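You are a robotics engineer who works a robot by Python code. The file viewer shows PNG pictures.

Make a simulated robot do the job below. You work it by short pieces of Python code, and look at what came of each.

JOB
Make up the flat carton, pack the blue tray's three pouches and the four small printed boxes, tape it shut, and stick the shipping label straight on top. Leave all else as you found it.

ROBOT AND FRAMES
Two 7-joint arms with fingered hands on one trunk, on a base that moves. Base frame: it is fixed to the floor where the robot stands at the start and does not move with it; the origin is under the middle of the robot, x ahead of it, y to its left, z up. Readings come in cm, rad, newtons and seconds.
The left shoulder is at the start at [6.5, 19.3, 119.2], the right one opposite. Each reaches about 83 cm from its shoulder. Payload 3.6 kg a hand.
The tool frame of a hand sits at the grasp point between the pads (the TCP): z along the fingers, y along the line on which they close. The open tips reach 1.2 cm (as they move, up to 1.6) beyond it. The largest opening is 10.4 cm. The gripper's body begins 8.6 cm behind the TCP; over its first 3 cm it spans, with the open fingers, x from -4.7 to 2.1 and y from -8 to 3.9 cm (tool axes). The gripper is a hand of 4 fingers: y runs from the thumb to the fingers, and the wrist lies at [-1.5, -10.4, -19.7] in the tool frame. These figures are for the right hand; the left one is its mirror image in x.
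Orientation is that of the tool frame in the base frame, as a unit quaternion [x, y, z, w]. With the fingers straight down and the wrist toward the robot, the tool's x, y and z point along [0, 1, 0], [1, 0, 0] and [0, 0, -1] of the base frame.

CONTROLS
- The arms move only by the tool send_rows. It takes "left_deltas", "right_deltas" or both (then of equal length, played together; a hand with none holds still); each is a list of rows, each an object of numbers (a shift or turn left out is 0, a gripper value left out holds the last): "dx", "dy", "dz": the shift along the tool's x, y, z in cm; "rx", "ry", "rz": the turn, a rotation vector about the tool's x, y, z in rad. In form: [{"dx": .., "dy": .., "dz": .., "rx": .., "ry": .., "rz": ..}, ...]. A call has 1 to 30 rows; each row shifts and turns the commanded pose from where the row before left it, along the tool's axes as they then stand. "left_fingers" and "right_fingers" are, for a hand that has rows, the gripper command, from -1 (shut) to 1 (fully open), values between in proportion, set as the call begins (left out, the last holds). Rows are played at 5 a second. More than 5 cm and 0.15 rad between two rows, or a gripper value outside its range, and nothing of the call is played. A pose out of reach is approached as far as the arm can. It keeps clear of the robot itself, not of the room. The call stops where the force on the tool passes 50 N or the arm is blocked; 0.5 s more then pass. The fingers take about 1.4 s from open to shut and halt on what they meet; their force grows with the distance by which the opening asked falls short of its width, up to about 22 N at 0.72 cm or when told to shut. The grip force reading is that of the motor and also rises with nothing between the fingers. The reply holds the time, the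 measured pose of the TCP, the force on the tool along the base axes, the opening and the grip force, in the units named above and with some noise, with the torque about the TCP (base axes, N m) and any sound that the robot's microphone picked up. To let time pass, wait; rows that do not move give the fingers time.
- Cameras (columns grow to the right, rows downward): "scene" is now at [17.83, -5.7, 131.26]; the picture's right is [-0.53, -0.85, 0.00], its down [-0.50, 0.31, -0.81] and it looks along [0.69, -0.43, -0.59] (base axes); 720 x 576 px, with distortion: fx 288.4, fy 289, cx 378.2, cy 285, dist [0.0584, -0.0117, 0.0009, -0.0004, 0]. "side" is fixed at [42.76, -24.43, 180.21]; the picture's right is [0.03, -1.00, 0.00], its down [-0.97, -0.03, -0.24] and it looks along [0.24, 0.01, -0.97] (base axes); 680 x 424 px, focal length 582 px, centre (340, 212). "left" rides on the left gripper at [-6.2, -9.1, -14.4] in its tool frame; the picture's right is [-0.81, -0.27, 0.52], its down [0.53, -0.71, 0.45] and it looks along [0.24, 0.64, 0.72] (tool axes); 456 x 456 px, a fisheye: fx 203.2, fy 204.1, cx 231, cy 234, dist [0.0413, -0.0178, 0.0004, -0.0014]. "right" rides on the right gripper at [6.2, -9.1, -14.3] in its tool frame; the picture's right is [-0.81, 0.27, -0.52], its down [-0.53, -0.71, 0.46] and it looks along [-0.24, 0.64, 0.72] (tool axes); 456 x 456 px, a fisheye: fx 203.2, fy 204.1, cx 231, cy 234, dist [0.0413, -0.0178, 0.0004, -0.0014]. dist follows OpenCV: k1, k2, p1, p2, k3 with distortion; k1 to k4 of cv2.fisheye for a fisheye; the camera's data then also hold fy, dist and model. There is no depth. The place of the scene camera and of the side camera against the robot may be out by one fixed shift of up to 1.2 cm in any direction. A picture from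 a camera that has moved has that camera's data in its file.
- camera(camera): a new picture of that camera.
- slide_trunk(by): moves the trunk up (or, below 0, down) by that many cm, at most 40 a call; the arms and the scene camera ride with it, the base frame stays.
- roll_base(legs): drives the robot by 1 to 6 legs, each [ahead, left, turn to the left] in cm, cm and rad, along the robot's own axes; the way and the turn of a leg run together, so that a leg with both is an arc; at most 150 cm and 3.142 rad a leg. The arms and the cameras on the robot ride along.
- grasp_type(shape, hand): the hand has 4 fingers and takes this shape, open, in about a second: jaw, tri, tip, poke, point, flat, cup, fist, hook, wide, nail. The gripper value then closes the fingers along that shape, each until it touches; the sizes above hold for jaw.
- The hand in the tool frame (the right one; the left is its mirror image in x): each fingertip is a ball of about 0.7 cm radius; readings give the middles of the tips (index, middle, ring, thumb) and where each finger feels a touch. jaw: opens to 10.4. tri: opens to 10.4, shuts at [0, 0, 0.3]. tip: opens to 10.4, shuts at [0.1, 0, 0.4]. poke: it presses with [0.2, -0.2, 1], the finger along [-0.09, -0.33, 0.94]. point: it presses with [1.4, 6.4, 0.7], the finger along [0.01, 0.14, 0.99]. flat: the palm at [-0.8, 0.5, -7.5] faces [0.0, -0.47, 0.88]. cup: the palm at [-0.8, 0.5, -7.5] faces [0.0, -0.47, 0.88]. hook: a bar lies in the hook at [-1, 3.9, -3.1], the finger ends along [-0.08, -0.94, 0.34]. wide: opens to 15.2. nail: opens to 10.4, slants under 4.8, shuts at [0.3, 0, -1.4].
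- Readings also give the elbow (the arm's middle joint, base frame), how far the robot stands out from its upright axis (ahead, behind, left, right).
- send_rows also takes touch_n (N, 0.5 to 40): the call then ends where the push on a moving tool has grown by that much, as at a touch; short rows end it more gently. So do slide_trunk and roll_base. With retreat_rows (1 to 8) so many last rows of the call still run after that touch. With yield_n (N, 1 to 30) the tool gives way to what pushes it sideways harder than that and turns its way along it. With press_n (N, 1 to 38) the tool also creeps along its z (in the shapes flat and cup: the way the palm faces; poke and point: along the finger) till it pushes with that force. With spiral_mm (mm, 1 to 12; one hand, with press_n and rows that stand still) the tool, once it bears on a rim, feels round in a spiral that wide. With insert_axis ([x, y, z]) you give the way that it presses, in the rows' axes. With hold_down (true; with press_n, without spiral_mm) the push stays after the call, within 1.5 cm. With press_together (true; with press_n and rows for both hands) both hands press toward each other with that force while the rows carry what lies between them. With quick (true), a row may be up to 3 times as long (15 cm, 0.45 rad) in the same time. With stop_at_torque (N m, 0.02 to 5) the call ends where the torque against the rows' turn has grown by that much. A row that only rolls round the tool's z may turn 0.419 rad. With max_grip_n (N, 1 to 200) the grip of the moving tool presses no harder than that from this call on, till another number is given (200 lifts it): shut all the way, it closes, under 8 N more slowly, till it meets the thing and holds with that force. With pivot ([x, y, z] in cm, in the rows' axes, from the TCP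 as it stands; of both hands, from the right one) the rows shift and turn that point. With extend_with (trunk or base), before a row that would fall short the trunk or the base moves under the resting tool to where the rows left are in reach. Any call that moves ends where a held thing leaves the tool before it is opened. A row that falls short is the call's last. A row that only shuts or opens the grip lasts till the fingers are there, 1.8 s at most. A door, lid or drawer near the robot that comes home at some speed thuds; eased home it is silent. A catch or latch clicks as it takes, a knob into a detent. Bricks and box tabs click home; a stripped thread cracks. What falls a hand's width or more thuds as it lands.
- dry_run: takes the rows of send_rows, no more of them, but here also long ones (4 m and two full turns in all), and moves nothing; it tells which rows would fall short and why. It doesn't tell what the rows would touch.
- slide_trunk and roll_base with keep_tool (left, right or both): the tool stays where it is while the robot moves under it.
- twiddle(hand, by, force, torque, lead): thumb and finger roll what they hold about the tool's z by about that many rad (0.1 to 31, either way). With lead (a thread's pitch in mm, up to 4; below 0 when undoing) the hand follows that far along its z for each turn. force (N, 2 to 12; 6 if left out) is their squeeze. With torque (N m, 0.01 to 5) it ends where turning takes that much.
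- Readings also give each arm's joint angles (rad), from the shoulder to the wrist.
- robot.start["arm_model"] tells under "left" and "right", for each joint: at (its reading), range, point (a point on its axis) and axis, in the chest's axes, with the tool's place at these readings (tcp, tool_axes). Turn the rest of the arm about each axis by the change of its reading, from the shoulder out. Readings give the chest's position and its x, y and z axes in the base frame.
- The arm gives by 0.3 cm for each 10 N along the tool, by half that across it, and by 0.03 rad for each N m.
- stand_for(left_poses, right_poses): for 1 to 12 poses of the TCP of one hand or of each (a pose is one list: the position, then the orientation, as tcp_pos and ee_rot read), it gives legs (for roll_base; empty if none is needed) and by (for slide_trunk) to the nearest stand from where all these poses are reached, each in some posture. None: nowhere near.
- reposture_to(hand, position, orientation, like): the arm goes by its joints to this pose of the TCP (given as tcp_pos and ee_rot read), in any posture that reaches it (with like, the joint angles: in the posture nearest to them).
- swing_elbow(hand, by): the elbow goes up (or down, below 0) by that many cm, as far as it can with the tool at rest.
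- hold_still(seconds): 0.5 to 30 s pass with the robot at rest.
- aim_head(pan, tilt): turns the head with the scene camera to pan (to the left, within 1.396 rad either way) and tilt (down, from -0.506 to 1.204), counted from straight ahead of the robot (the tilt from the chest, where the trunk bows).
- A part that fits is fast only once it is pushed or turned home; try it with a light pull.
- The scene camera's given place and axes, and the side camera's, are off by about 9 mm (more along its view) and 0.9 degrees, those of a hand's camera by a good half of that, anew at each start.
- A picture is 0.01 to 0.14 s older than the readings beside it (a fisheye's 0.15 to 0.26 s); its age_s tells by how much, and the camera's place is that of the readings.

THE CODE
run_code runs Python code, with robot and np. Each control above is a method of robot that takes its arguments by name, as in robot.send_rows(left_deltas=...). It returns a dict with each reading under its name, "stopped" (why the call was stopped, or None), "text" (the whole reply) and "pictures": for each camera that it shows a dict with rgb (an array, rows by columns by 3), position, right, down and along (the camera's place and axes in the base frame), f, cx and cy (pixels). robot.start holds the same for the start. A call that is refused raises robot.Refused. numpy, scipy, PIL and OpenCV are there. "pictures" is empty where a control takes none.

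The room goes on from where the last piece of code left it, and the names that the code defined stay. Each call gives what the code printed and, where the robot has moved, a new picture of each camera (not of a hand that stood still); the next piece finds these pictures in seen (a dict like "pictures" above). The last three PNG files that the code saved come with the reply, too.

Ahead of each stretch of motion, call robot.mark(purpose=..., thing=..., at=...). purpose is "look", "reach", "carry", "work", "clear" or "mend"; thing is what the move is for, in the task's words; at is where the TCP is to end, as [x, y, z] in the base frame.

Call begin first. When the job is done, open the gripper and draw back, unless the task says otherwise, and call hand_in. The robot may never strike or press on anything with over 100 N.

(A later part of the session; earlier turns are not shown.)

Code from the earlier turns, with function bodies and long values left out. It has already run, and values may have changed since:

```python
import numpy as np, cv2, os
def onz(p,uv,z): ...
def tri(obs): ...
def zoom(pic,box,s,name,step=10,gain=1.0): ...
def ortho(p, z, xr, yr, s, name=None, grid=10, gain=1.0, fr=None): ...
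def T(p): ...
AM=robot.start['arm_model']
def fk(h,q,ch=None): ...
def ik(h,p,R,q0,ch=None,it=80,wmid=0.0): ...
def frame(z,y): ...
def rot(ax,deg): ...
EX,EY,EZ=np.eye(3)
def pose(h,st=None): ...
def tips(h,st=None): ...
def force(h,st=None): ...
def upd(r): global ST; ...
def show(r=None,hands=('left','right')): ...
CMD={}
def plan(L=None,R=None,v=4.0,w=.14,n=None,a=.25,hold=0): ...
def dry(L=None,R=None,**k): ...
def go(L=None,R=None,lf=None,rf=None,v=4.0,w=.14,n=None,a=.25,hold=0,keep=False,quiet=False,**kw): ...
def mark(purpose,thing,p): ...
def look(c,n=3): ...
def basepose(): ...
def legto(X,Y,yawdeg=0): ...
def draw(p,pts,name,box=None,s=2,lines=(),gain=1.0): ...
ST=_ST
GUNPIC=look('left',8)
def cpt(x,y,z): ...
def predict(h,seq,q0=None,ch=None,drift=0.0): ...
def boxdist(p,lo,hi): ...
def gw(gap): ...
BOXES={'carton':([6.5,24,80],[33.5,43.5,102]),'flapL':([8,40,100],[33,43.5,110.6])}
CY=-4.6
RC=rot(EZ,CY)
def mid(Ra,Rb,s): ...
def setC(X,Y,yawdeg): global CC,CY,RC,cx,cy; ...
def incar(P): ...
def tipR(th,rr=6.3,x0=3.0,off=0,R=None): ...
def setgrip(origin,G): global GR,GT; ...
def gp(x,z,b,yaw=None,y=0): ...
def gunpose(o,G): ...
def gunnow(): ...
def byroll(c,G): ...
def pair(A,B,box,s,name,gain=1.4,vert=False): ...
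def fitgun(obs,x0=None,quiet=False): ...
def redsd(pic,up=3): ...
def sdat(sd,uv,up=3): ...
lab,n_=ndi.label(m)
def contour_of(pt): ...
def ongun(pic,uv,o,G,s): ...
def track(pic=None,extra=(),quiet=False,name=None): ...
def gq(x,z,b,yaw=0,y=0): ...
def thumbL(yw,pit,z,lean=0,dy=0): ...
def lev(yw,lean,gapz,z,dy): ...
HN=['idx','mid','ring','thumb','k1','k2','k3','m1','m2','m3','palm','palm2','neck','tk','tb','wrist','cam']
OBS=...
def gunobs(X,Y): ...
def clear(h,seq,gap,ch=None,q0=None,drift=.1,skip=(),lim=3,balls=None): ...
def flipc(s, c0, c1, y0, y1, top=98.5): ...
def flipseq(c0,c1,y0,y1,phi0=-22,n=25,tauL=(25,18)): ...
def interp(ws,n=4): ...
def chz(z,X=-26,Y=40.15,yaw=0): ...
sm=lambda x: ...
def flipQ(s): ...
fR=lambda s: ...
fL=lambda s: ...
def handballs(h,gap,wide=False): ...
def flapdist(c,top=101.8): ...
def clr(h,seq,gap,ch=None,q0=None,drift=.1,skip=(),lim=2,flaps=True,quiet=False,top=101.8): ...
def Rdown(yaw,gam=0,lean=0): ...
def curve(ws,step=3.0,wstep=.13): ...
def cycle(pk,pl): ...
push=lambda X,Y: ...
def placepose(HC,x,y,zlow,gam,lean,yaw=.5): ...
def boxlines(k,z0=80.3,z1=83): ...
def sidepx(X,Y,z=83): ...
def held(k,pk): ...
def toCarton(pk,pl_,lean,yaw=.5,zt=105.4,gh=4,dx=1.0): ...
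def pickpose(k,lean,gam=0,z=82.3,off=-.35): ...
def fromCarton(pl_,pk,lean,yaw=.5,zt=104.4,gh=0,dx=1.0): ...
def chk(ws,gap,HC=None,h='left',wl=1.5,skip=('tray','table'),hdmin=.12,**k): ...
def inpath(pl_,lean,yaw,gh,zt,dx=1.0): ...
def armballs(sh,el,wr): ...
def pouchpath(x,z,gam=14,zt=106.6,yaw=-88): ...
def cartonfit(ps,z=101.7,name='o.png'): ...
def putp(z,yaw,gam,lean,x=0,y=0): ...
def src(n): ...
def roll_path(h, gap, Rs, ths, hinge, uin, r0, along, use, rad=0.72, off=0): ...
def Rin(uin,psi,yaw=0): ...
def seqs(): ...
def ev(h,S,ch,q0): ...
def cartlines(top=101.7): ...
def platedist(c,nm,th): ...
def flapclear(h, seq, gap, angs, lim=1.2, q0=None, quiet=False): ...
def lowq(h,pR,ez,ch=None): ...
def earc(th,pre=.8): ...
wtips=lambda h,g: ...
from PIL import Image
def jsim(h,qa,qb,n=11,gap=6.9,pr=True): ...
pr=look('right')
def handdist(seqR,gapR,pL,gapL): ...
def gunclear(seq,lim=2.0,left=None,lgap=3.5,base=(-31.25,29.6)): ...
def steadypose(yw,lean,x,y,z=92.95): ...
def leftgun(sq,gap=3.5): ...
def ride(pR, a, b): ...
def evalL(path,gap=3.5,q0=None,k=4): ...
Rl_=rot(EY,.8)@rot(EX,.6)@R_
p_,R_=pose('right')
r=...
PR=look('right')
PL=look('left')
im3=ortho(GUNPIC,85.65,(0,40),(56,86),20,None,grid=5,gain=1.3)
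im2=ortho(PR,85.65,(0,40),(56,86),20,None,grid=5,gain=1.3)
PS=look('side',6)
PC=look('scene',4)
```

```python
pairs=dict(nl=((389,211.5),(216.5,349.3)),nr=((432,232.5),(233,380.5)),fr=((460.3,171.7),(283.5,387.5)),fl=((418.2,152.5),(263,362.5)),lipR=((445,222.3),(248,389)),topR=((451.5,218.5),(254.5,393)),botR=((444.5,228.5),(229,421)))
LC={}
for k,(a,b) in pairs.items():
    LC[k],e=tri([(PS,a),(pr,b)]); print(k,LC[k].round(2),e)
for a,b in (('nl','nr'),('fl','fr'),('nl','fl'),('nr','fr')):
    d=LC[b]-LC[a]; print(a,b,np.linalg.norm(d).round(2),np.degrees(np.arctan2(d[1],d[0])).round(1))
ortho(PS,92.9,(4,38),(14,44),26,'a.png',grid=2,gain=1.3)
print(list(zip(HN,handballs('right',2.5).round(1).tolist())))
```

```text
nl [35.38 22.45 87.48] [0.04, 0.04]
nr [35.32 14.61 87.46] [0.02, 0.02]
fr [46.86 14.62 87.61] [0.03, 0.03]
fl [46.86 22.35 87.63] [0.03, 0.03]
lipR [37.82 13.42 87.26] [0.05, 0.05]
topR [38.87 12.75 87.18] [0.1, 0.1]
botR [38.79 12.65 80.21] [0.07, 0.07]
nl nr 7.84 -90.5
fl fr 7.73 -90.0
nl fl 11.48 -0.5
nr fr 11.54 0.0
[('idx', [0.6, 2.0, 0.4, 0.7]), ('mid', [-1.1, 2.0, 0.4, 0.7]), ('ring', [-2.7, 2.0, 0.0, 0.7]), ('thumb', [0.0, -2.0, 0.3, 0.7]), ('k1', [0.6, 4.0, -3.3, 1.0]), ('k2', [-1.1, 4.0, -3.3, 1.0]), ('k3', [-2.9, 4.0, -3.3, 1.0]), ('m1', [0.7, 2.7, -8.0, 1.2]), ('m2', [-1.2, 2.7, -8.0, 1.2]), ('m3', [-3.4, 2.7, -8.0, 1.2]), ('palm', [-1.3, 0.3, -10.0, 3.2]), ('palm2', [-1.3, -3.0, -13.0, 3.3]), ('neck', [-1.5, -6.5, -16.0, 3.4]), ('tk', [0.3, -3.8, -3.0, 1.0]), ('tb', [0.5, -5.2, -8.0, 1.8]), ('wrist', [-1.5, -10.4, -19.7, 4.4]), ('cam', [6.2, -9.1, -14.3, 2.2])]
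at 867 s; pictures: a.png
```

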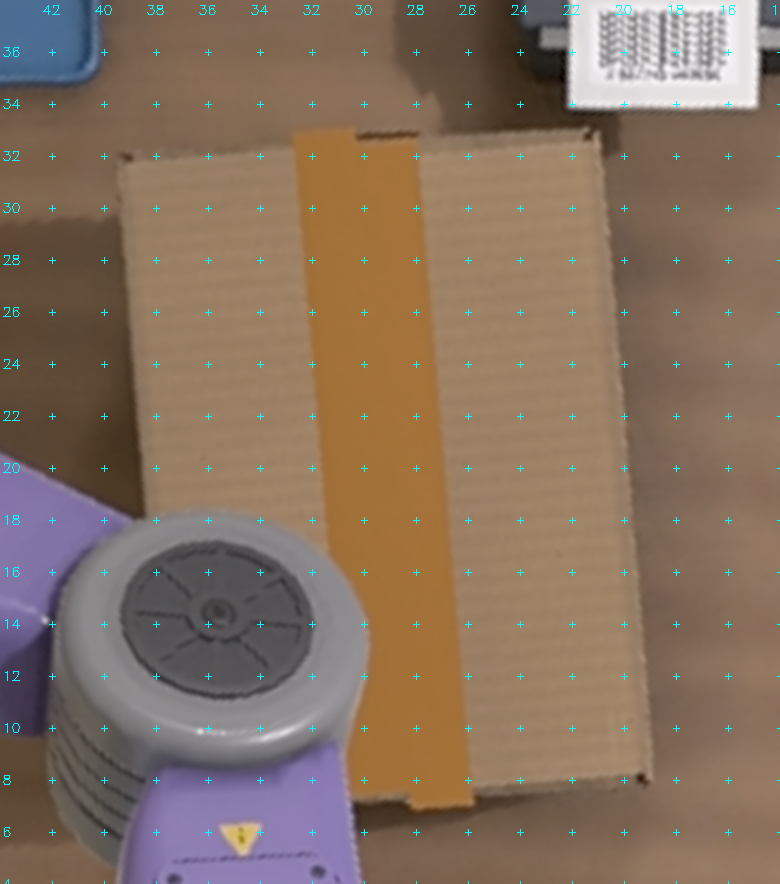

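```python
setC(19.75,29.2,4.55); lo,hi=BOXES['carton']; BOXES['carton']=(lo,[hi[0],hi[1],93.0])
OBS['printer']=([38.6,12.4,80],[50,24.6,87.5]); OBS['lip']=([37.6,13.3,86.8],[39,23.7,87.4]); OBS.pop('label',None); OBS['gun']=([3,65,80],[35,79,86.7])
def Rup(psi,pit=0):
    a=np.radians(psi); return rot(EZ,psi)@rot(EY,pit)@frame(EX,-EZ)
LG=(np.array([36.05,16.9,87.5]),Rup(24))
LABC=np.array([40.9,18.5,87.5])   # label centre, arm coords
def placed(th,x=0,y=-4.5,dz=0):
    Rl=RC@rot(EY,th); far=cpt(x+5.75,y,93.0+dz); c=far-Rl@[5.75,0,0]
    return c+Rl@(LG[0]-LABC),Rl@LG[1]
def handclear(h,sq,gap,lim=2,q0=None,ch=None):
    hb=handballs(h,gap); x=predict(h,sq,q0=q0,ch=ch); rg=np.array(AM[h]['range']); best={}
    for i,((p,R),t) in enumerate(zip(sq,x)):
        for nm,c,rr in [(n_,p+R@b[:3],b[3]) for n_,b in zip(HN,hb)]+armballs(*t[1:4]):
            ds={b:boxdist(c,np.array(lo,float),np.array(hi,float)) for b,(lo,hi) in OBS.items()}; ds['carton']=boxdist(incar(c),np.array([-12.75,-9.3,80]),np.array([12.75,9.3,93]))
            for f,v in ds.items():
                if v-rr<best.get((f,nm),(99,))[0]: best[(f,nm)]=(round(float(v-rr),1),i)
    qs=np.array([t[0] for t in x]); m=np.minimum(qs-rg[:,0],rg[:,1]-qs).min(0)
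    print(h,'n',len(sq),'err %.2f m %.2f j%d'%(max(t[4] for t in x),m.min(),m.argmin()+1),'min|q6| %.2f'%np.abs(qs[:,5]).min(),'q',qs[-1].round(2),'el',x[-1][2].round(0),{k:v for k,v in best.items() if v[0]<(5 if k[0]=='wall' else lim)})
    return x
Bn=(*basepose()[0],np.degrees(basepose()[1])); B2=(-27,23,0); ch2=chz(126.5,*B2)
hover=(LG[0]-LG[1][:,2]*9+[0,-2,16],LG[1]); hv=ride(hover,B2,Bn); print(hv[0],hv[1].round(2))
p0,R0=pose('right'); S2_=[hover,(LG[0]-LG[1][:,2]*5+[0,-1,3],LG[1]),(LG[0]-LG[1][:,2]*3.5,LG[1]),LG,(LG[0]+[0,0,10],LG[1]),placed(18,dz=2),placed(18)]
rg=np.array(AM['right']['range']); rs=np.random.RandomState(0); sols=[]
for k in range(120):
    q,ep,er,pts=ik('right',*hover,rs.uniform(rg[:,0]+.2,rg[:,1]-.2),ch2,it=120)
    if ep<.05 and er<.01 and np.minimum(q-rg[:,0],rg[:,1]-q).min()>.1: sols.append((pts[3][2],q))
sols.sort(key=lambda s:(np.sign(s[1][5]),s[0])); last=None
for z,q in sols:
    if last is not None and np.abs(q-last).max()<.4: continue
    last=q; print(q.round(2),round(z),end=' -> '); handclear('right',interp(S2_,4),2.5,lim=1,q0=q,ch=ch2)
```

```text
[ 26.02  57.77 103.5 ] [[ 0.79  0.    0.61]
 [-0.61  0.    0.79]
 [ 0.   -1.    0.  ]]
[ 0.53 -0.23  0.12  2.11  0.21 -1.52  2.62] 97 -> right n 24 err 0.01 m 0.03 j2 min|q6| 0.87 q [ 0.22 -0.35 -0.24  2.25 -0.05 -1.68  2.8 ] el [-23.  15.  97.] {('lip', 'idx'): (0.4, 12), ('carton', 'idx'): (0.5, 23), ('carton', 'mid'): (0.7, 23), ('carton', 'ring'): (0.9, 23), ('carton', 'k1'): (-0.7, 23), ('carton', 'k2'): (-0.5, 23), ('carton', 'k3'): (-0.3, 23)}
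[ 0.63  0.5  -0.4   2.11  0.47 -1.23 -2.89] 101 -> right n 24 err 0.01 m 0.03 j7 min|q6| 0.69 q [ 0.56  0.34 -0.69  2.25  0.34 -1.56 -2.67] el [-13.  -5.  98.] {('lip', 'idx'): (0.4, 12), ('carton', 'idx'): (0.5, 23), ('carton', 'mid'): (0.7, 23), ('carton', 'ring'): (0.9, 23), ('carton', 'k1'): (-0.7, 23), ('carton', 'k2'): (-0.5, 23), ('carton', 'k3'): (-0.3, 23)}
[ 0.89  0.81 -0.8   2.11  0.51 -1.05 -2.52] 108 -> right n 24 err 0.00 m 0.23 j4 min|q6| 0.62 q [ 0.83  0.56 -1.    2.25  0.45 -1.42 -2.35] el [ -8. -11. 103.] {('lip', 'idx'): (0.4, 12), ('carton', 'idx'): (0.5, 23), ('carton', 'mid'): (0.7, 23), ('carton', 'ring'): (0.9, 23), ('carton', 'k1'): (-0.7, 23), ('carton', 'k2'): (-0.5, 23), ('carton', 'k3'): (-0.3, 23)}
[ 1.22  0.94 -1.22  2.11  0.48 -0.92 -2.24] 114 -> right n 24 err 0.00 m 0.23 j4 min|q6| 0.56 q [ 1.17  0.67 -1.36  2.25  0.51 -1.28 -2.06] el [ -3. -13. 110.] {('lip', 'idx'): (0.4, 12), ('carton', 'idx'): (0.5, 23), ('carton', 'mid'): (0.7, 23), ('carton', 'ring'): (0.9, 23), ('carton', 'k1'): (-0.7, 23), ('carton', 'k2'): (-0.5, 23), ('carton', 'k3'): (-0.3, 23)}
[ 1.57  0.97 -1.64  2.11  0.42 -0.82 -1.98] 120 -> right n 24 err 0.01 m 0.23 j4 min|q6| 0.52 q [ 1.52  0.68 -1.74  2.25  0.53 -1.13 -1.78] el [  1. -14. 117.] {('lip', 'idx'): (0.4, 12), ('carton', 'idx'): (0.5, 23), ('carton', 'mid'): (0.7, 23), ('carton', 'ring'): (0.9, 23), ('carton', 'k1'): (-0.7, 23), ('carton', 'k2'): (-0.5, 23), ('carton', 'k3'): (-0.3, 23)}
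[-1.02  2.33  0.82  2.11  0.21 -0.69 -1.41] 130 -> right n 24 err 30.84 m 0.03 j2 min|q6| 0.57 q [-1.12  2.54  0.92  2.26  0.46 -0.92 -1.34] el [  3. -12. 128.] {('lip', 'idx'): (0.4, 12), ('carton', 'idx'): (0.5, 23), ('carton', 'mid'): (0.7, 23), ('carton', 'ring'): (0.9, 23), ('carton', 'k1'): (-0.7, 23), ('carton', 'k2'): (-0.5, 23), ('carton', 'k3'): (-0.3, 23)}
[ 2.16  0.78 -2.38  2.11  0.18 -0.68 -1.35] 131 -> right n 24 err 0.01 m 0.21 j3 min|q6| 0.51 q [ 2.07  0.43 -2.34  2.25  0.42 -0.86 -1.18] el [  6.  -7. 130.] {('lip', 'idx'): (0.4, 12), ('carton', 'idx'): (0.5, 23), ('carton', 'mid'): (0.7, 23), ('carton', 'ring'): (0.9, 23), ('carton', 'k1'): (-0.7, 23), ('carton', 'k2'): (-0.5, 23), ('carton', 'k3'): (-0.3, 23)}
[-0.94  2.39  0.71  2.11  0.15 -0.68 -1.28] 132 -> right n 24 err 30.84 m 0.03 j2 min|q6| 0.57 q [-1.12  2.54  0.92  2.26  0.46 -0.92 -1.34] el [  3. -12. 128.] {('lip', 'idx'): (0.4, 12), ('carton', 'idx'): (0.5, 23), ('carton', 'mid'): (0.7, 23), ('carton', 'ring'): (0.9, 23), ('carton', 'k1'): (-0.7, 23), ('carton', 'k2'): (-0.5, 23), ('carton', 'k3'): (-0.3, 23)}
[ 0.54  0.24 -0.19  2.11 -2.74  1.36 -0.04] 97 -> right n 24 err 0.44 m 0.03 j5 min|q6| 0.77 q [ 0.51  0.28 -0.64  2.25 -2.83  1.58  0.4 ] el [-14.  -3.  97.] {('lip', 'idx'): (0.4, 12), ('carton', 'idx'): (0.5, 23), ('carton', 'mid'): (0.7, 23), ('carton', 'ring'): (0.9, 23), ('carton', 'k1'): (-0.7, 23), ('carton', 'k2'): (-0.5, 23), ('carton', 'k3'): (-0.3, 23)}
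[ 0.91  0.82 -0.84  2.11 -2.64  1.04  0.65] 109 -> right n 24 err 1.02 m 0.03 j5 min|q6| 0.65 q [ 0.7   0.47 -0.85  2.25 -2.74  1.49  0.66] el [-10.  -8. 100.] {('lip', 'idx'): (0.4, 12), ('carton', 'idx'): (0.5, 23), ('carton', 'mid'): (0.7, 23), ('carton', 'ring'): (0.9, 23), ('carton', 'k1'): (-0.7, 23), ('carton', 'k2'): (-0.5, 23), ('carton', 'k3'): (-0.3, 23)}
[ 1.24  0.94 -1.24  2.11 -2.66  0.91  0.92] 115 -> right n 24 err 2.09 m 0.03 j5 min|q6| 0.65 q [ 0.72  0.49 -0.88  2.25 -2.73  1.48  0.68] el [-10.  -9. 101.] {('lip', 'idx'): (0.4, 12), ('carton', 'idx'): (0.5, 23), ('carton', 'mid'): (0.7, 23), ('carton', 'ring'): (0.9, 23), ('carton', 'k1'): (-0.7, 23), ('carton', 'k2'): (-0.5, 23), ('carton', 'k3'): (-0.3, 23)}
[ 1.63  0.97 -1.71  2.11 -2.73  0.81  1.21] 121 -> right n 24 err 2.92 m 0.03 j5 min|q6| 0.64 q [ 0.73  0.49 -0.88  2.25 -2.72  1.47  0.69] el [-10.  -9. 101.] {('lip', 'idx'): (0.4, 12), ('carton', 'idx'): (0.5, 23), ('carton', 'mid'): (0.7, 23), ('carton', 'ring'): (0.9, 23), ('carton', 'k1'): (-0.7, 23), ('carton', 'k2'): (-0.5, 23), ('carton', 'k3'): (-0.3, 23)}
at 867 s; pictures: none, as the robot has not moved
```

```python
B2=(-29,23,0); ch2=chz(126.5,*B2); hv=ride(hover,B2,Bn)
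qn=np.array(ST['right_joint angles'])
qt,ep,er,pts=ik('right',*hv,np.array([1.5,.96,-1.55,2.11,.45,-.85,-2.0]),None,it=150); print(qt.round(2),pts[3].round(0))
JP=[fk('right',qn+(qt-qn)*s)[:2] for s in (.2,.4,.6,.8)]
for p,R in JP: print(p.round(1),R[:,2].round(2))
TP=[(p0+[0,-2,4],mid(R0,JP[0][1],.4))]+[(p0+(hv[0]-p0)*s+[0,-2*(1-s),5*(1-s)],w[1]) for s,w in zip((.3,.5,.7,.88),JP)]+[hv]
rows,seq=plan(R=TP,v=3.5,w=.14); x=handclear('right',seq['right'],10.4,lim=4)
S2_=[hover,(LG[0]-LG[1][:,2]*5+[0,-1,3],LG[1]),(LG[0]-LG[1][:,2]*3.5,LG[1]),LG,(LG[0]+[0,0,10],LG[1]),placed(20,dz=2),placed(20)]
y=handclear('right',interp(S2_,4),1,lim=1.5,q0=x[-1][0],ch=ch2)
dry(R=TP,v=3.5,w=.14)
# sweep during the drive
for s in np.linspace(0,1,5):
    b=tuple(np.array(Bn)+(np.array(B2)-np.array(Bn))*s); print(ride(hv,Bn,b)[0].round(0),ride(pose('left'),Bn,b)[0].round(0),ride((T(ST['left_elbow']),np.eye(3)),Bn,b)[0].round(0),ride((x[-1][2],np.eye(3)),Bn,b)[0].round(0))
```

```text
[ 1.53  0.96 -1.55  2.06  0.46 -0.82 -2.05] [ 13.  16. 119.]
[25.7 67.8 94.1] [ 0.44 -0.01 -0.9 ]
[29.  64.7 96.6] [ 0.77  0.08 -0.64]
[30.5 62.4 99.4] [ 0.9   0.29 -0.33]
[ 30.   60.5 101.9] [ 0.83  0.55 -0.1 ]
right n 26 err 0.01 m 0.45 j4 min|q6| 0.76 q [ 1.73  0.95 -1.8   2.06  0.41 -0.76 -1.89] el [ 14.  16. 122.] {('wall', 'k1'): (4.7, 0)}
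right n 24 err 0.01 m 0.30 j4 min|q6| 0.45 q [ 1.73  0.64 -1.9   2.18  0.64 -0.99 -1.71] el [  1. -13. 121.] {('printer', 'idx'): (1.2, 11), ('lip', 'idx'): (0.4, 11), ('lip', 'mid'): (1.0, 11), ('carton', 'ring'): (1.4, 10), ('lip', 'thumb'): (1.2, 11), ('carton', 'k1'): (0.2, 23), ('carton', 'k2'): (0.4, 23), ('carton', 'k3'): (0.7, 23)}
26 rows: every row is in reach
[ 28.  59. 104.] [-11.  65.  84.] [-56.  60. 104.] [ 14.  16. 122.]
[ 29.  47. 104.] [-8. 58. 84.] [-54.  58. 104.] [ 10.   7. 122.]
[ 30.  35. 104.] [-6. 51. 84.] [-51.  56. 104.] [  6.  -3. 122.]
[ 29.  23. 104.] [-5. 43. 84.] [-49.  54. 104.] [  1. -12. 122.]
[ 28.  11. 104.] [-3. 35. 84.] [-46.  52. 104.] [ -4. -20. 122.]
at 867 s; pictures: scene, side
```

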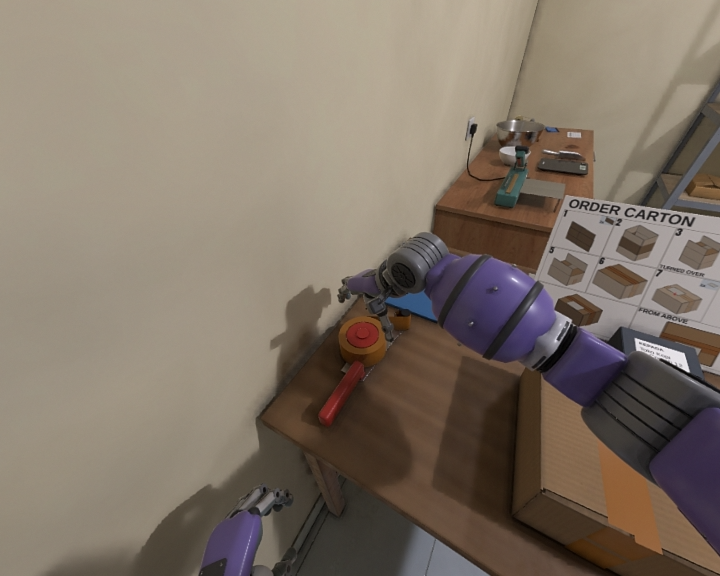

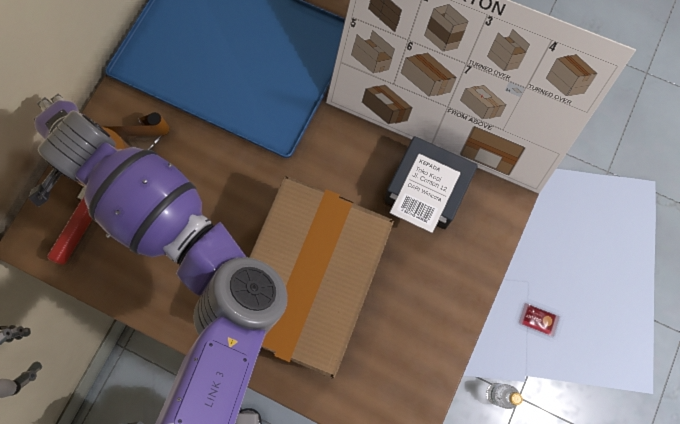

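```python
mark('reach','shipping label',LG[0])
r=go(R=TP,rf=gw(2.6),v=3.5,w=.14)
if not r['stopped'] and np.linalg.norm(pose('right')[0]-hv[0])<1.5:
    r=upd(robot.roll_base(legs=[legto(*B2)])); CMD.clear(); show(r); print(basepose()[0],np.degrees(basepose()[1]))
PR=look('right'); PL=look('left'); Image.fromarray(PR['rgb']).resize((912,912)).save('a.png')
print((tips('right')-pose('right')[0])@pose('right')[1])
```

```text
t 872.5 stopped: None
  > right joints allow a turn about the tool's z of: [5.236, -2.443]
  > stops so far: 2
right p [ 27.81  58.73 103.67] z [ 0.61  0.79 -0.  ] y [-0. -0. -1.] F [-0.49  0.1   1.  ] M [ 0.   -0.01 -0.01] gap 2.61 grip 0.0
    q [ 1.74  0.94 -1.8   2.06  0.43 -0.76 -1.91] elbow [ 14.33  16.22 122.07]
    err right [0.03 0.02 0.17] 0.4 rows 26
t 875.1 stopped: None
  > stops so far: 2
left p [-2.91 35.16 84.19] z [ 0.38 -0.29 -0.88] y [0.9  0.33 0.29] F [-0.75  0.2   0.6 ] M [-0.04 -0.01 -0.02] gap 4.17 grip 0.1
    q [-0.54  0.34 -0.33  2.35 -0.73 -0.58  1.31] elbow [-45.16  51.65 104.37]
right p [ 27.98  11.02 103.61] z [ 0.91  0.41 -0.  ] y [-0. -0. -1.] F [ 0.09  0.04 -0.2 ] M [-0.03 -0.   -0.02] gap 2.61 grip 0.0
    q [ 1.74  0.95 -1.8   2.06  0.43 -0.76 -1.91] elbow [ -4.13 -19.83 122.26]
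[-28.83  23.11] 0.27740636840076627
[[ 0.6   1.93  0.41]
 [-1.07  2.    0.33]
 [-2.74  2.   -0.06]
 [-0.04 -2.09  0.24]]
at 875 s; pictures: scene, right, left, side, a.png
```

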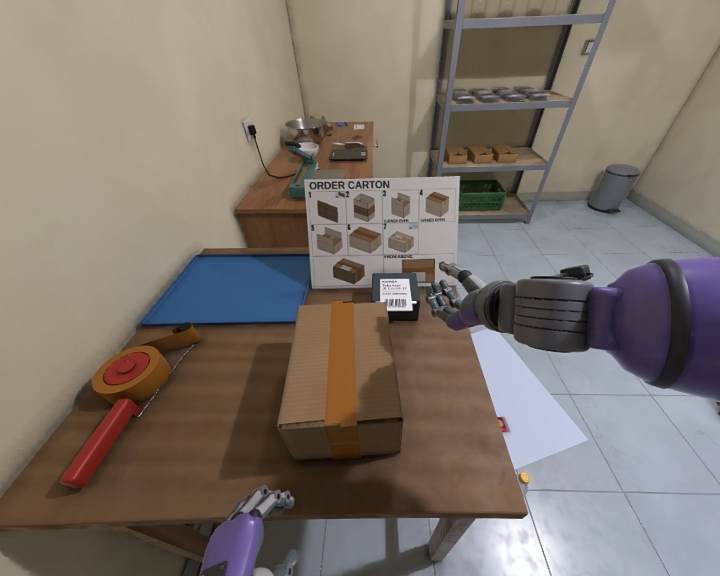

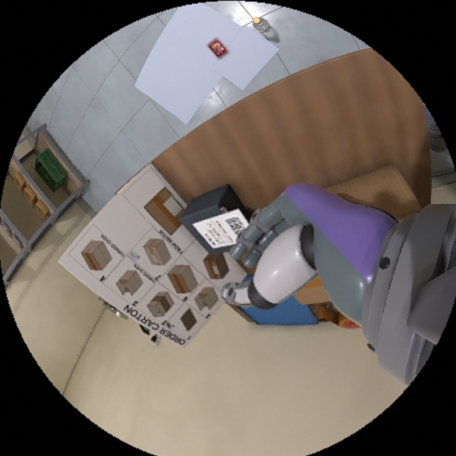

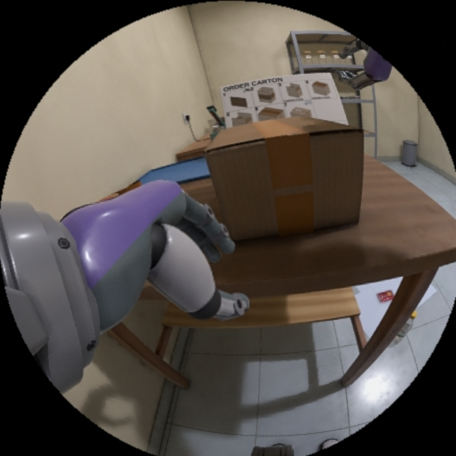

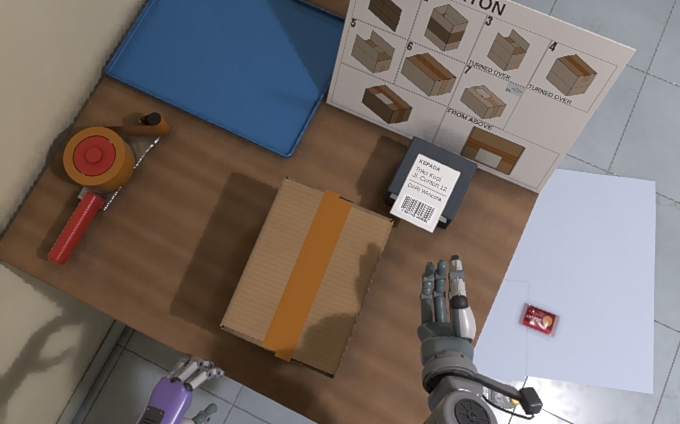

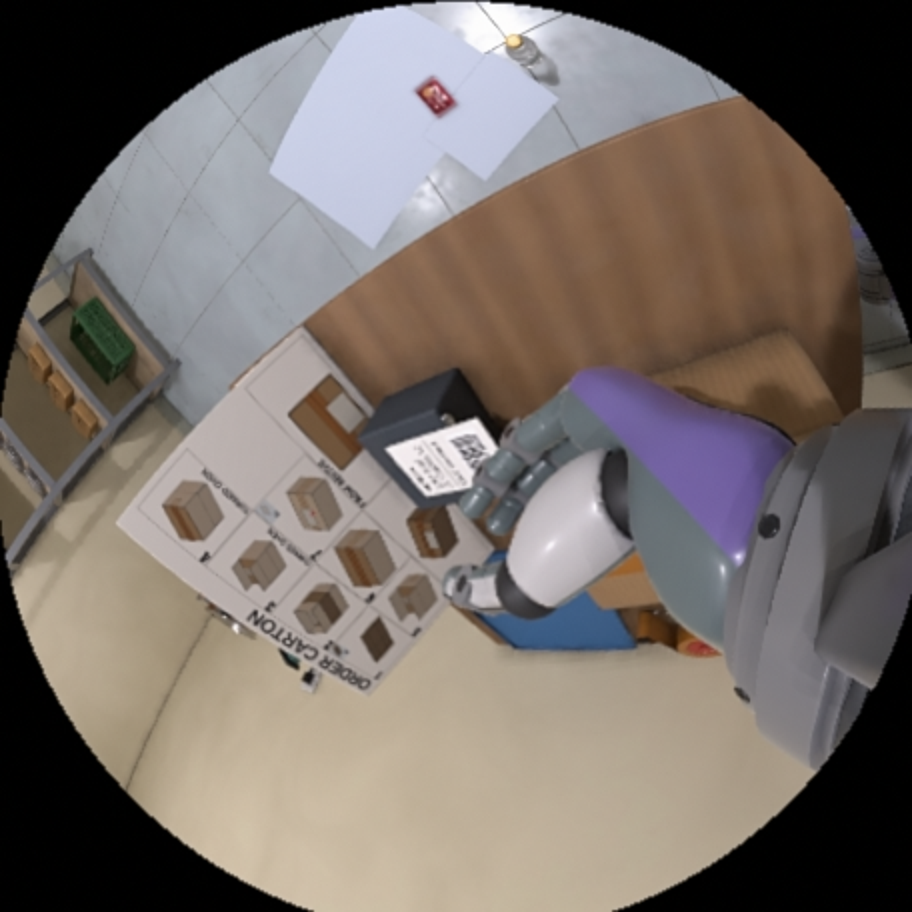

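```python
PRE=(LG[0]-LG[1][:,2]*3.3,LG[1]); RP=[(LG[0]-LG[1][:,2]*5.5+[0,-1.2,4],LG[1]),PRE]
pl0,Rl0=pose('left'); LH=(cpt(3,9,99.5),Rdown(CY-80,0,0))
LP2=[(np.array([1,42,89]),mid(Rl0,LH[1],.15)),(np.array([10,44,95]),mid(Rl0,LH[1],.5)),(np.array([18,41,99.5]),mid(Rl0,LH[1],.88)),LH]
rows,seq=plan(L=LP2,R=RP,v=3,w=.13)
xl=handclear('left',seq['left'],4.2,lim=3); print([int(t[2][1]) for t in xl]); xr=handclear('right',seq['right'],2.6,lim=3)
PIN=(cpt(4,-4.5,94.1),Rdown(CY-85,0,0)); handclear('left',interp([LH,(PIN[0]+[0,0,3],PIN[1]),PIN],4),3.5,lim=.5,q0=xl[-1][0]); print(handdist([placed(20)],1,PIN,3.5))
dry(L=LP2,R=RP,v=3,w=.13)
```

```text
left n 17 err 0.01 m 0.05 j4 min|q6| 0.42 q [ 1.26  0.77 -0.84  1.57  1.55 -1.33 -0.73] el [ -4.  62. 114.] {('wall', 'elbow'): (4.2, 7)}
[53, 56, 61, 65, 69, 71, 72, 72, 72, 72, 71, 70, 68, 66, 64, 63, 62]
right n 17 err 0.01 m 0.46 j4 min|q6| 0.54 q [ 1.38  0.59 -1.74  1.48  0.06 -0.54 -1.72] el [ -1. -11. 112.] {('carton', 'ring'): (2.1, 16), ('table', 'k1'): (2.4, 16), ('table', 'k2'): (2.4, 16), ('table', 'k3'): (2.4, 16), ('carton', 'k3'): (2.7, 16)}
left n 8 err 0.00 m 0.69 j6 min|q6| 1.23 q [ 1.3   0.42 -0.98  1.35  1.39 -1.23 -0.72] el [  1.  53. 111.] {('carton', 'idx'): (0.0, 7), ('carton', 'mid'): (-0.0, 7), ('carton', 'ring'): (0.4, 7), ('carton', 'thumb'): (0.1, 7)}
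(6.1, 'thumb', 'k1', 0)
17 rows: every row is in reach
at 875 s; pictures: scene, side
```

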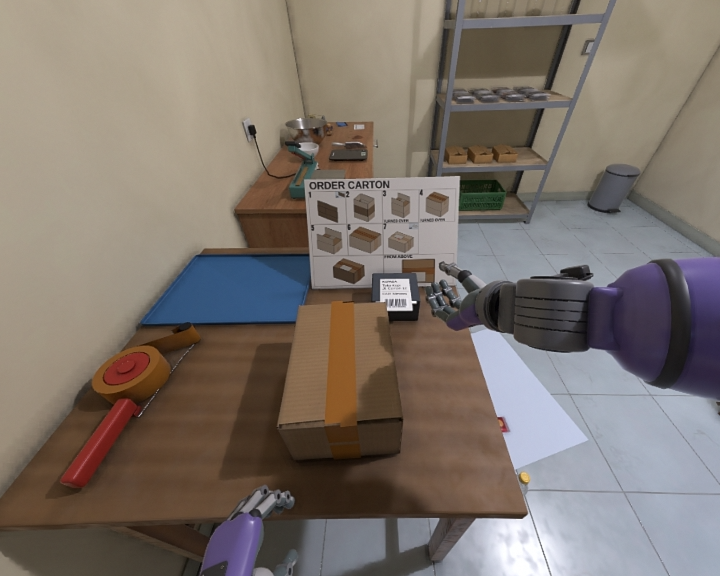

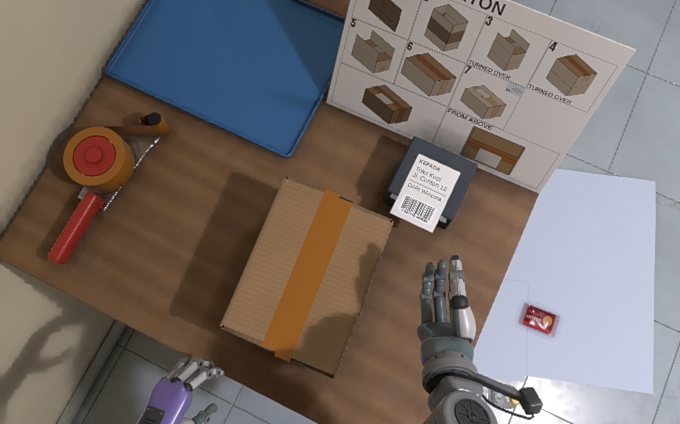

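```python
best=None
for f1,f2,f3,y1 in [(.05,.25,.65,41),(.1,.35,.75,41),(0,.15,.55,42),(.05,.2,.6,43)]:
    LP2=[(np.array([3,y1,85.5]),mid(Rl0,LH[1],f1)),(np.array([14,45,88]),mid(Rl0,LH[1],f2)),(np.array([21,44,96]),mid(Rl0,LH[1],f3)),LH]
    rows,seq=plan(L=LP2,R=RP,v=3,w=.13); print((f1,f2,f3,y1),end=' '); xl=handclear('left',seq['left'],4.2,lim=2.5); print('   maxY',max(t[2][1] for t in xl).round(1))
```

```text
(0.05, 0.25, 0.65, 41) left n 28 err 0.01 m 0.16 j4 min|q6| 0.43 q [ 1.43  0.85 -1.12  1.57  1.7  -1.17 -0.74] el [ -4.  64. 117.] {}
   maxY 70.6
(0.1, 0.35, 0.75, 41) left n 24 err 0.01 m 0.15 j4 min|q6| 0.36 q [ 1.49  0.86 -1.21  1.57  1.74 -1.13 -0.75] el [ -4.  64. 118.] {}
   maxY 70.9
(0, 0.15, 0.55, 42) left n 30 err 0.01 m 0.16 j4 min|q6| 0.50 q [ 1.39  0.83 -1.05  1.57  1.66 -1.21 -0.74] el [ -4.  64. 116.] {}
   maxY 70.3
(0.05, 0.2, 0.6, 43) left n 29 err 0.01 m 0.16 j4 min|q6| 0.46 q [ 1.42  0.84 -1.1   1.57  1.69 -1.18 -0.74] el [ -4.  64. 117.] {}
   maxY 70.5
at 875 s; pictures: none, as the robot has not moved
```

```python
LP2=[(np.array([3,41,85.5]),mid(Rl0,LH[1],.05)),(np.array([14,45,88]),mid(Rl0,LH[1],.25)),(np.array([21,44,96]),mid(Rl0,LH[1],.65)),LH]
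d=dry(L=LP2,R=RP,v=3,w=.14)
if 'every row is in reach' in d['text']:
    r=go(L=LP2,R=RP,lf=gw(3.5),v=3,w=.14)
PR=look('right',5); PL=look('left'); PC=look('scene',5); PS=look('side',5)
lab=[np.array(p) for p in ([35.35,22.4,87.5],[35.35,14.6,87.5],[46.86,14.6,87.6],[46.86,22.4,87.6])]
draw(PR,list(tips('right'))+lab,'a.png',(110,150,310,350),4.6,gain=1.1)
draw(PC,list(tips('right'))+lab,'b.png',(360,255,480,355),7,gain=1.1)
draw(PS,list(tips('right'))+lab,'c.png',(370,140,480,290),6,gain=1.1)
```

```text
28 rows: every row is in reach
Traceback (most recent call last):
  File "code361", line 3, in <module>
    if 'every row is in reach' in d['text']:
                                  ~^^^^^^^^
TypeError: 'bool' object is not subscriptable
at 875 s; pictures: scene, side
```

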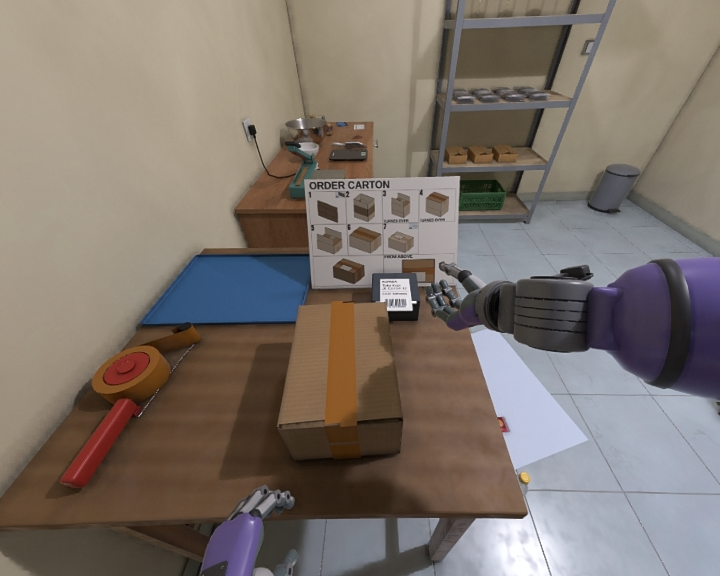

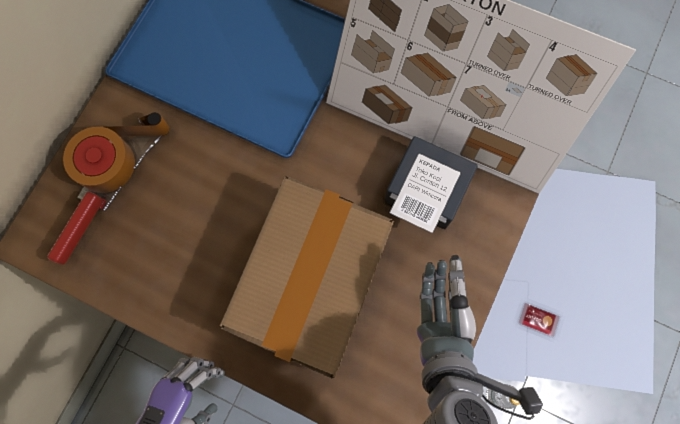

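```python
r=go(L=LP2,R=RP,lf=gw(3.5),v=3,w=.14)
PR=look('right',5); PL=look('left'); PC=look('scene',5); PS=look('side',5)
lab=[np.array(p) for p in ([35.35,22.4,87.5],[35.35,14.6,87.5],[46.86,14.6,87.6],[46.86,22.4,87.6])]
draw(PR,list(tips('right'))+lab,'a.png',(110,150,310,350),4.6,gain=1.1)
draw(PC,list(tips('right'))+lab,'b.png',(360,255,480,355),7,gain=1.1)
draw(PS,list(tips('right'))+lab,'c.png',(370,140,480,290),6,gain=1.1)
```

```text
t 881.0 stopped: None
  > left joints allow a turn about the tool's z of: [2.269, -3.316]
  > right joints allow a turn about the tool's z of: [1.92, -2.269]
  > stops so far: 2
left p [22.   38.44 99.4 ] z [ 0.  0. -1.] y [ 0.25 -0.97 -0.  ] F [-0.66  0.47 -0.7 ] M [-0.02 -0.01  0.02] gap 3.56 grip 0.0
    q [ 1.4   0.83 -1.07  1.57  1.67 -1.19 -0.74] elbow [ -3.97  63.81 116.56]
right p [33.12 15.36 87.65] z [ 0.91  0.41 -0.  ] y [-0. -0. -1.] F [-0.06 -0.36  0.  ] M [0.02 0.04 0.  ] gap 2.61 grip 0.0
    q [ 1.37  0.59 -1.74  1.48  0.07 -0.54 -1.74] elbow [ -1.01 -11.22 112.11]
    err left [-0.02  0.04 -0.1 ] 0.4 rows 28
    err right [ 0.09 -0.2   0.15] 0.3 rows 28
at 881 s; pictures: scene, right, left, side, a.png, b.png, c.png
```

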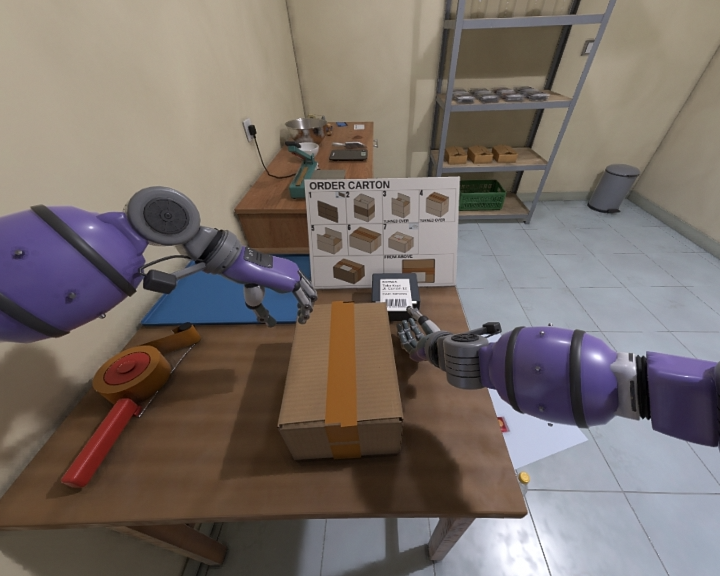

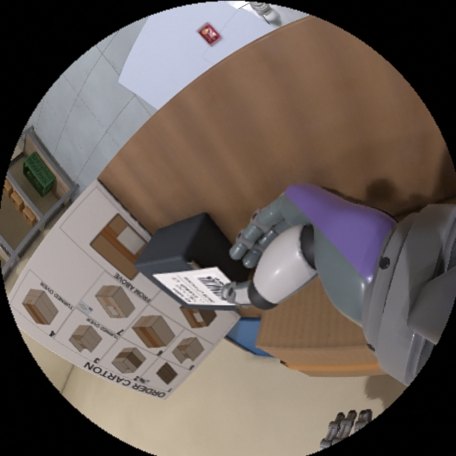

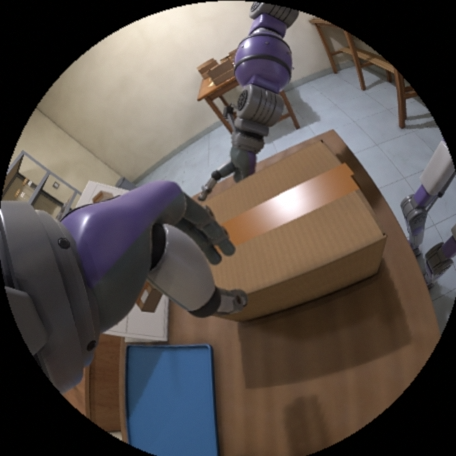

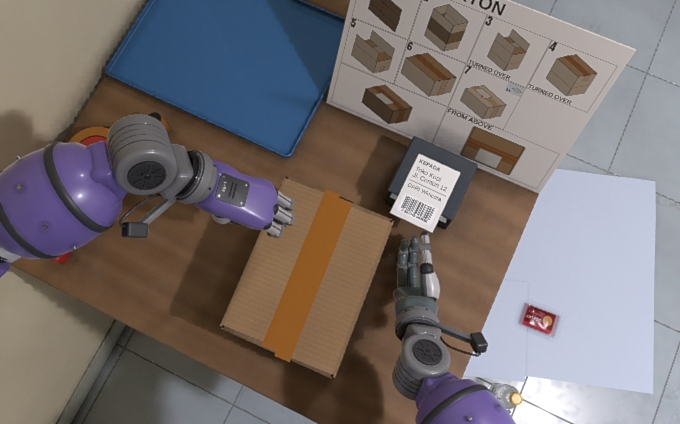

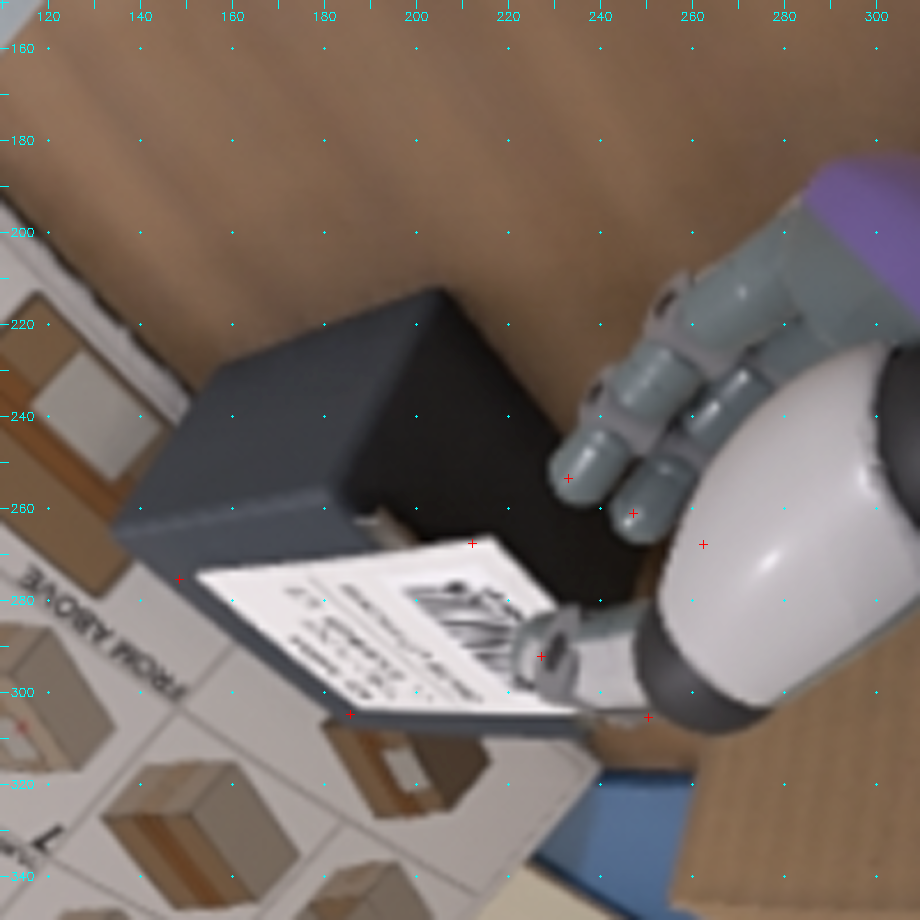

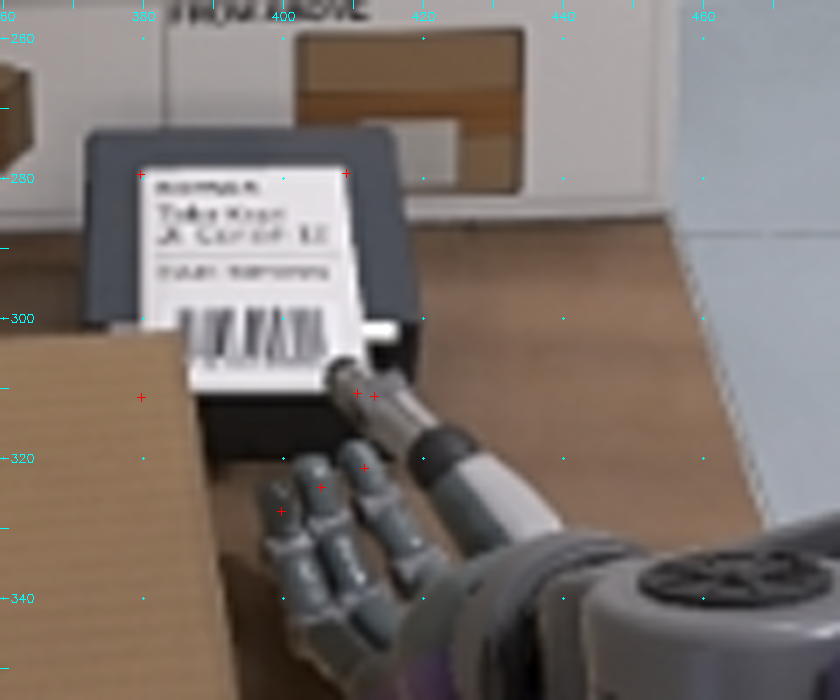

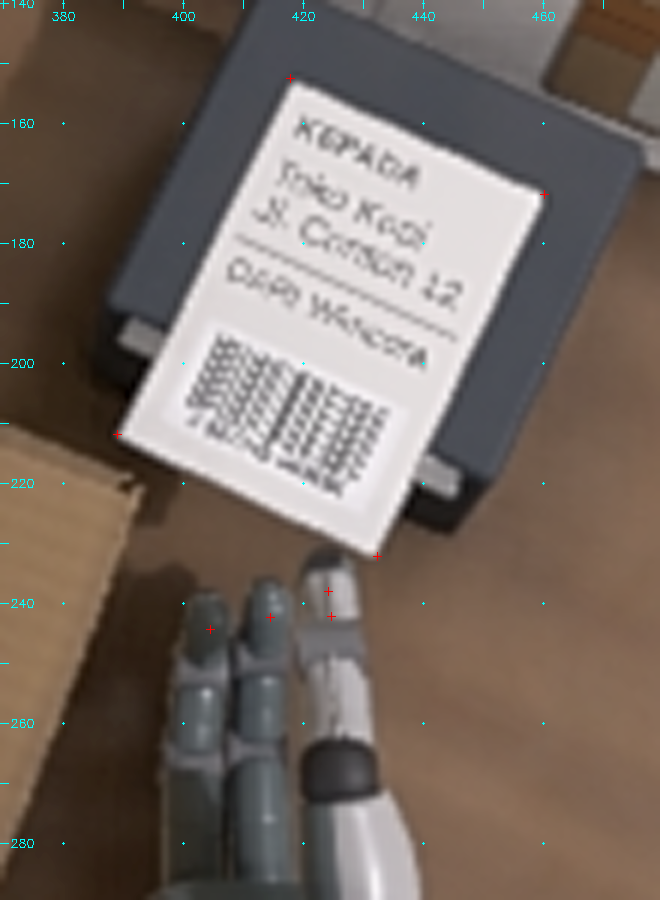

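```python
print(tri([(PS,(432,232.5)),(PR,(217,266))]),tri([(PS,(460.3,171.7)),(PR,(151.5,273.8))]),tri([(PS,(418.2,152.5)),(PR,(186.5,304))]))
print('lip',tri([(PS,(445,222.3)),(PR,(192,260.5))]))
print(onz(PR,(217,266),87.5),onz(PR,(217,266),87.6),onz(PR,(192,260.5),87.3))
print(tips('right')); print(onz(PS,(414.2,240.5),85.7),onz(PS,(424,236),89.75))
```

```text
(array([35.21, 14.73, 87.2 ]), [0.19, 0.19]) (array([46.95, 14.72, 87.16]), [0.17, 0.17]) (array([46.88, 22.41, 87.45]), [0.1, 0.1])
lip (array([37.77, 13.54, 87.05]), [0.22, 0.22])
[34.64 14.46 87.5 ] [34.51 14.35 87.6 ] [37.18 13.4  87.3 ]
[[33.73 14.98 85.72]
 [32.98 16.47 85.65]
 [31.94 17.83 85.65]
 [33.33 15.5  89.74]]
[33.22 16.64 85.7 ] [33.62 15.64 89.75]
at 881 s; pictures: none, as the robot has not moved
```

```python
LG=(np.array([35.8,16.9,87.4]),Rup(24))
r=go(R=[LG],v=.9,hold=1,keep=True)
if not r['stopped'] and np.linalg.norm(force('right'))<2.5:
    r=robot.send_rows(right_deltas=[{}],right_fingers=-1,max_grip_n=12); upd(r); show(r,('right',))
PR=look('right',5); PC=look('scene',5); PS=look('side',5)
zoom(PR,(110,150,310,350),4.6,'a.png',gain=1.1); zoom(PC,(360,255,480,355),7,'b.png',gain=1.1); zoom(PS,(370,140,480,290),6,'c.png',gain=1.1); print(tips('right'))
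```

```text
t 882.5 stopped: None
  > right joints allow a turn about the tool's z of: [1.571, -1.92]
  > stops so far: 2
right p [35.84 17.03 87.25] z [0.92 0.4  0.01] y [ 0.01 -0.   -1.  ] F [ 0.43 -0.68  0.2 ] M [0. 0. 0.] gap 2.61 grip 0.1
    q [ 1.39  0.5  -1.74  1.33  0.1  -0.49 -1.75] elbow [  0.6   -8.31 111.96]
    err right [ 0.04  0.13 -0.15] 0.5 rows 6
t 884.0 stopped: None
  > left_mean force: [-0.05, 0.02, 0.02]
  > right_mean force: [0.2, 0.01, 0.41]
  > right_touch: [[0.49, -0.16, 0.28], [-1.1, -0.18, 0.28], [-2.67, -0.09, 0.44], [0.17, -0.21, 0.22]]
  > right joints allow a turn about the tool's z of: [1.571, -1.92]
  > stops so far: 2
right p [35.82 17.03 87.28] z [0.92 0.4  0.01] y [ 0.01 -0.   -1.  ] F [-0.15 -0.62  1.9 ] M [-0.01  0.    0.01] gap 0.05 grip 11.6
    q [ 1.39  0.5  -1.74  1.33  0.1  -0.49 -1.75] elbow [  0.57  -8.46 111.95]
[[36.36 16.73 86.91]
 [35.64 18.11 86.83]
 [34.8  19.57 87.08]
 [36.13 17.13 88.01]]
at 884 s; pictures: scene, right, side, a.png, b.png, c.png
```

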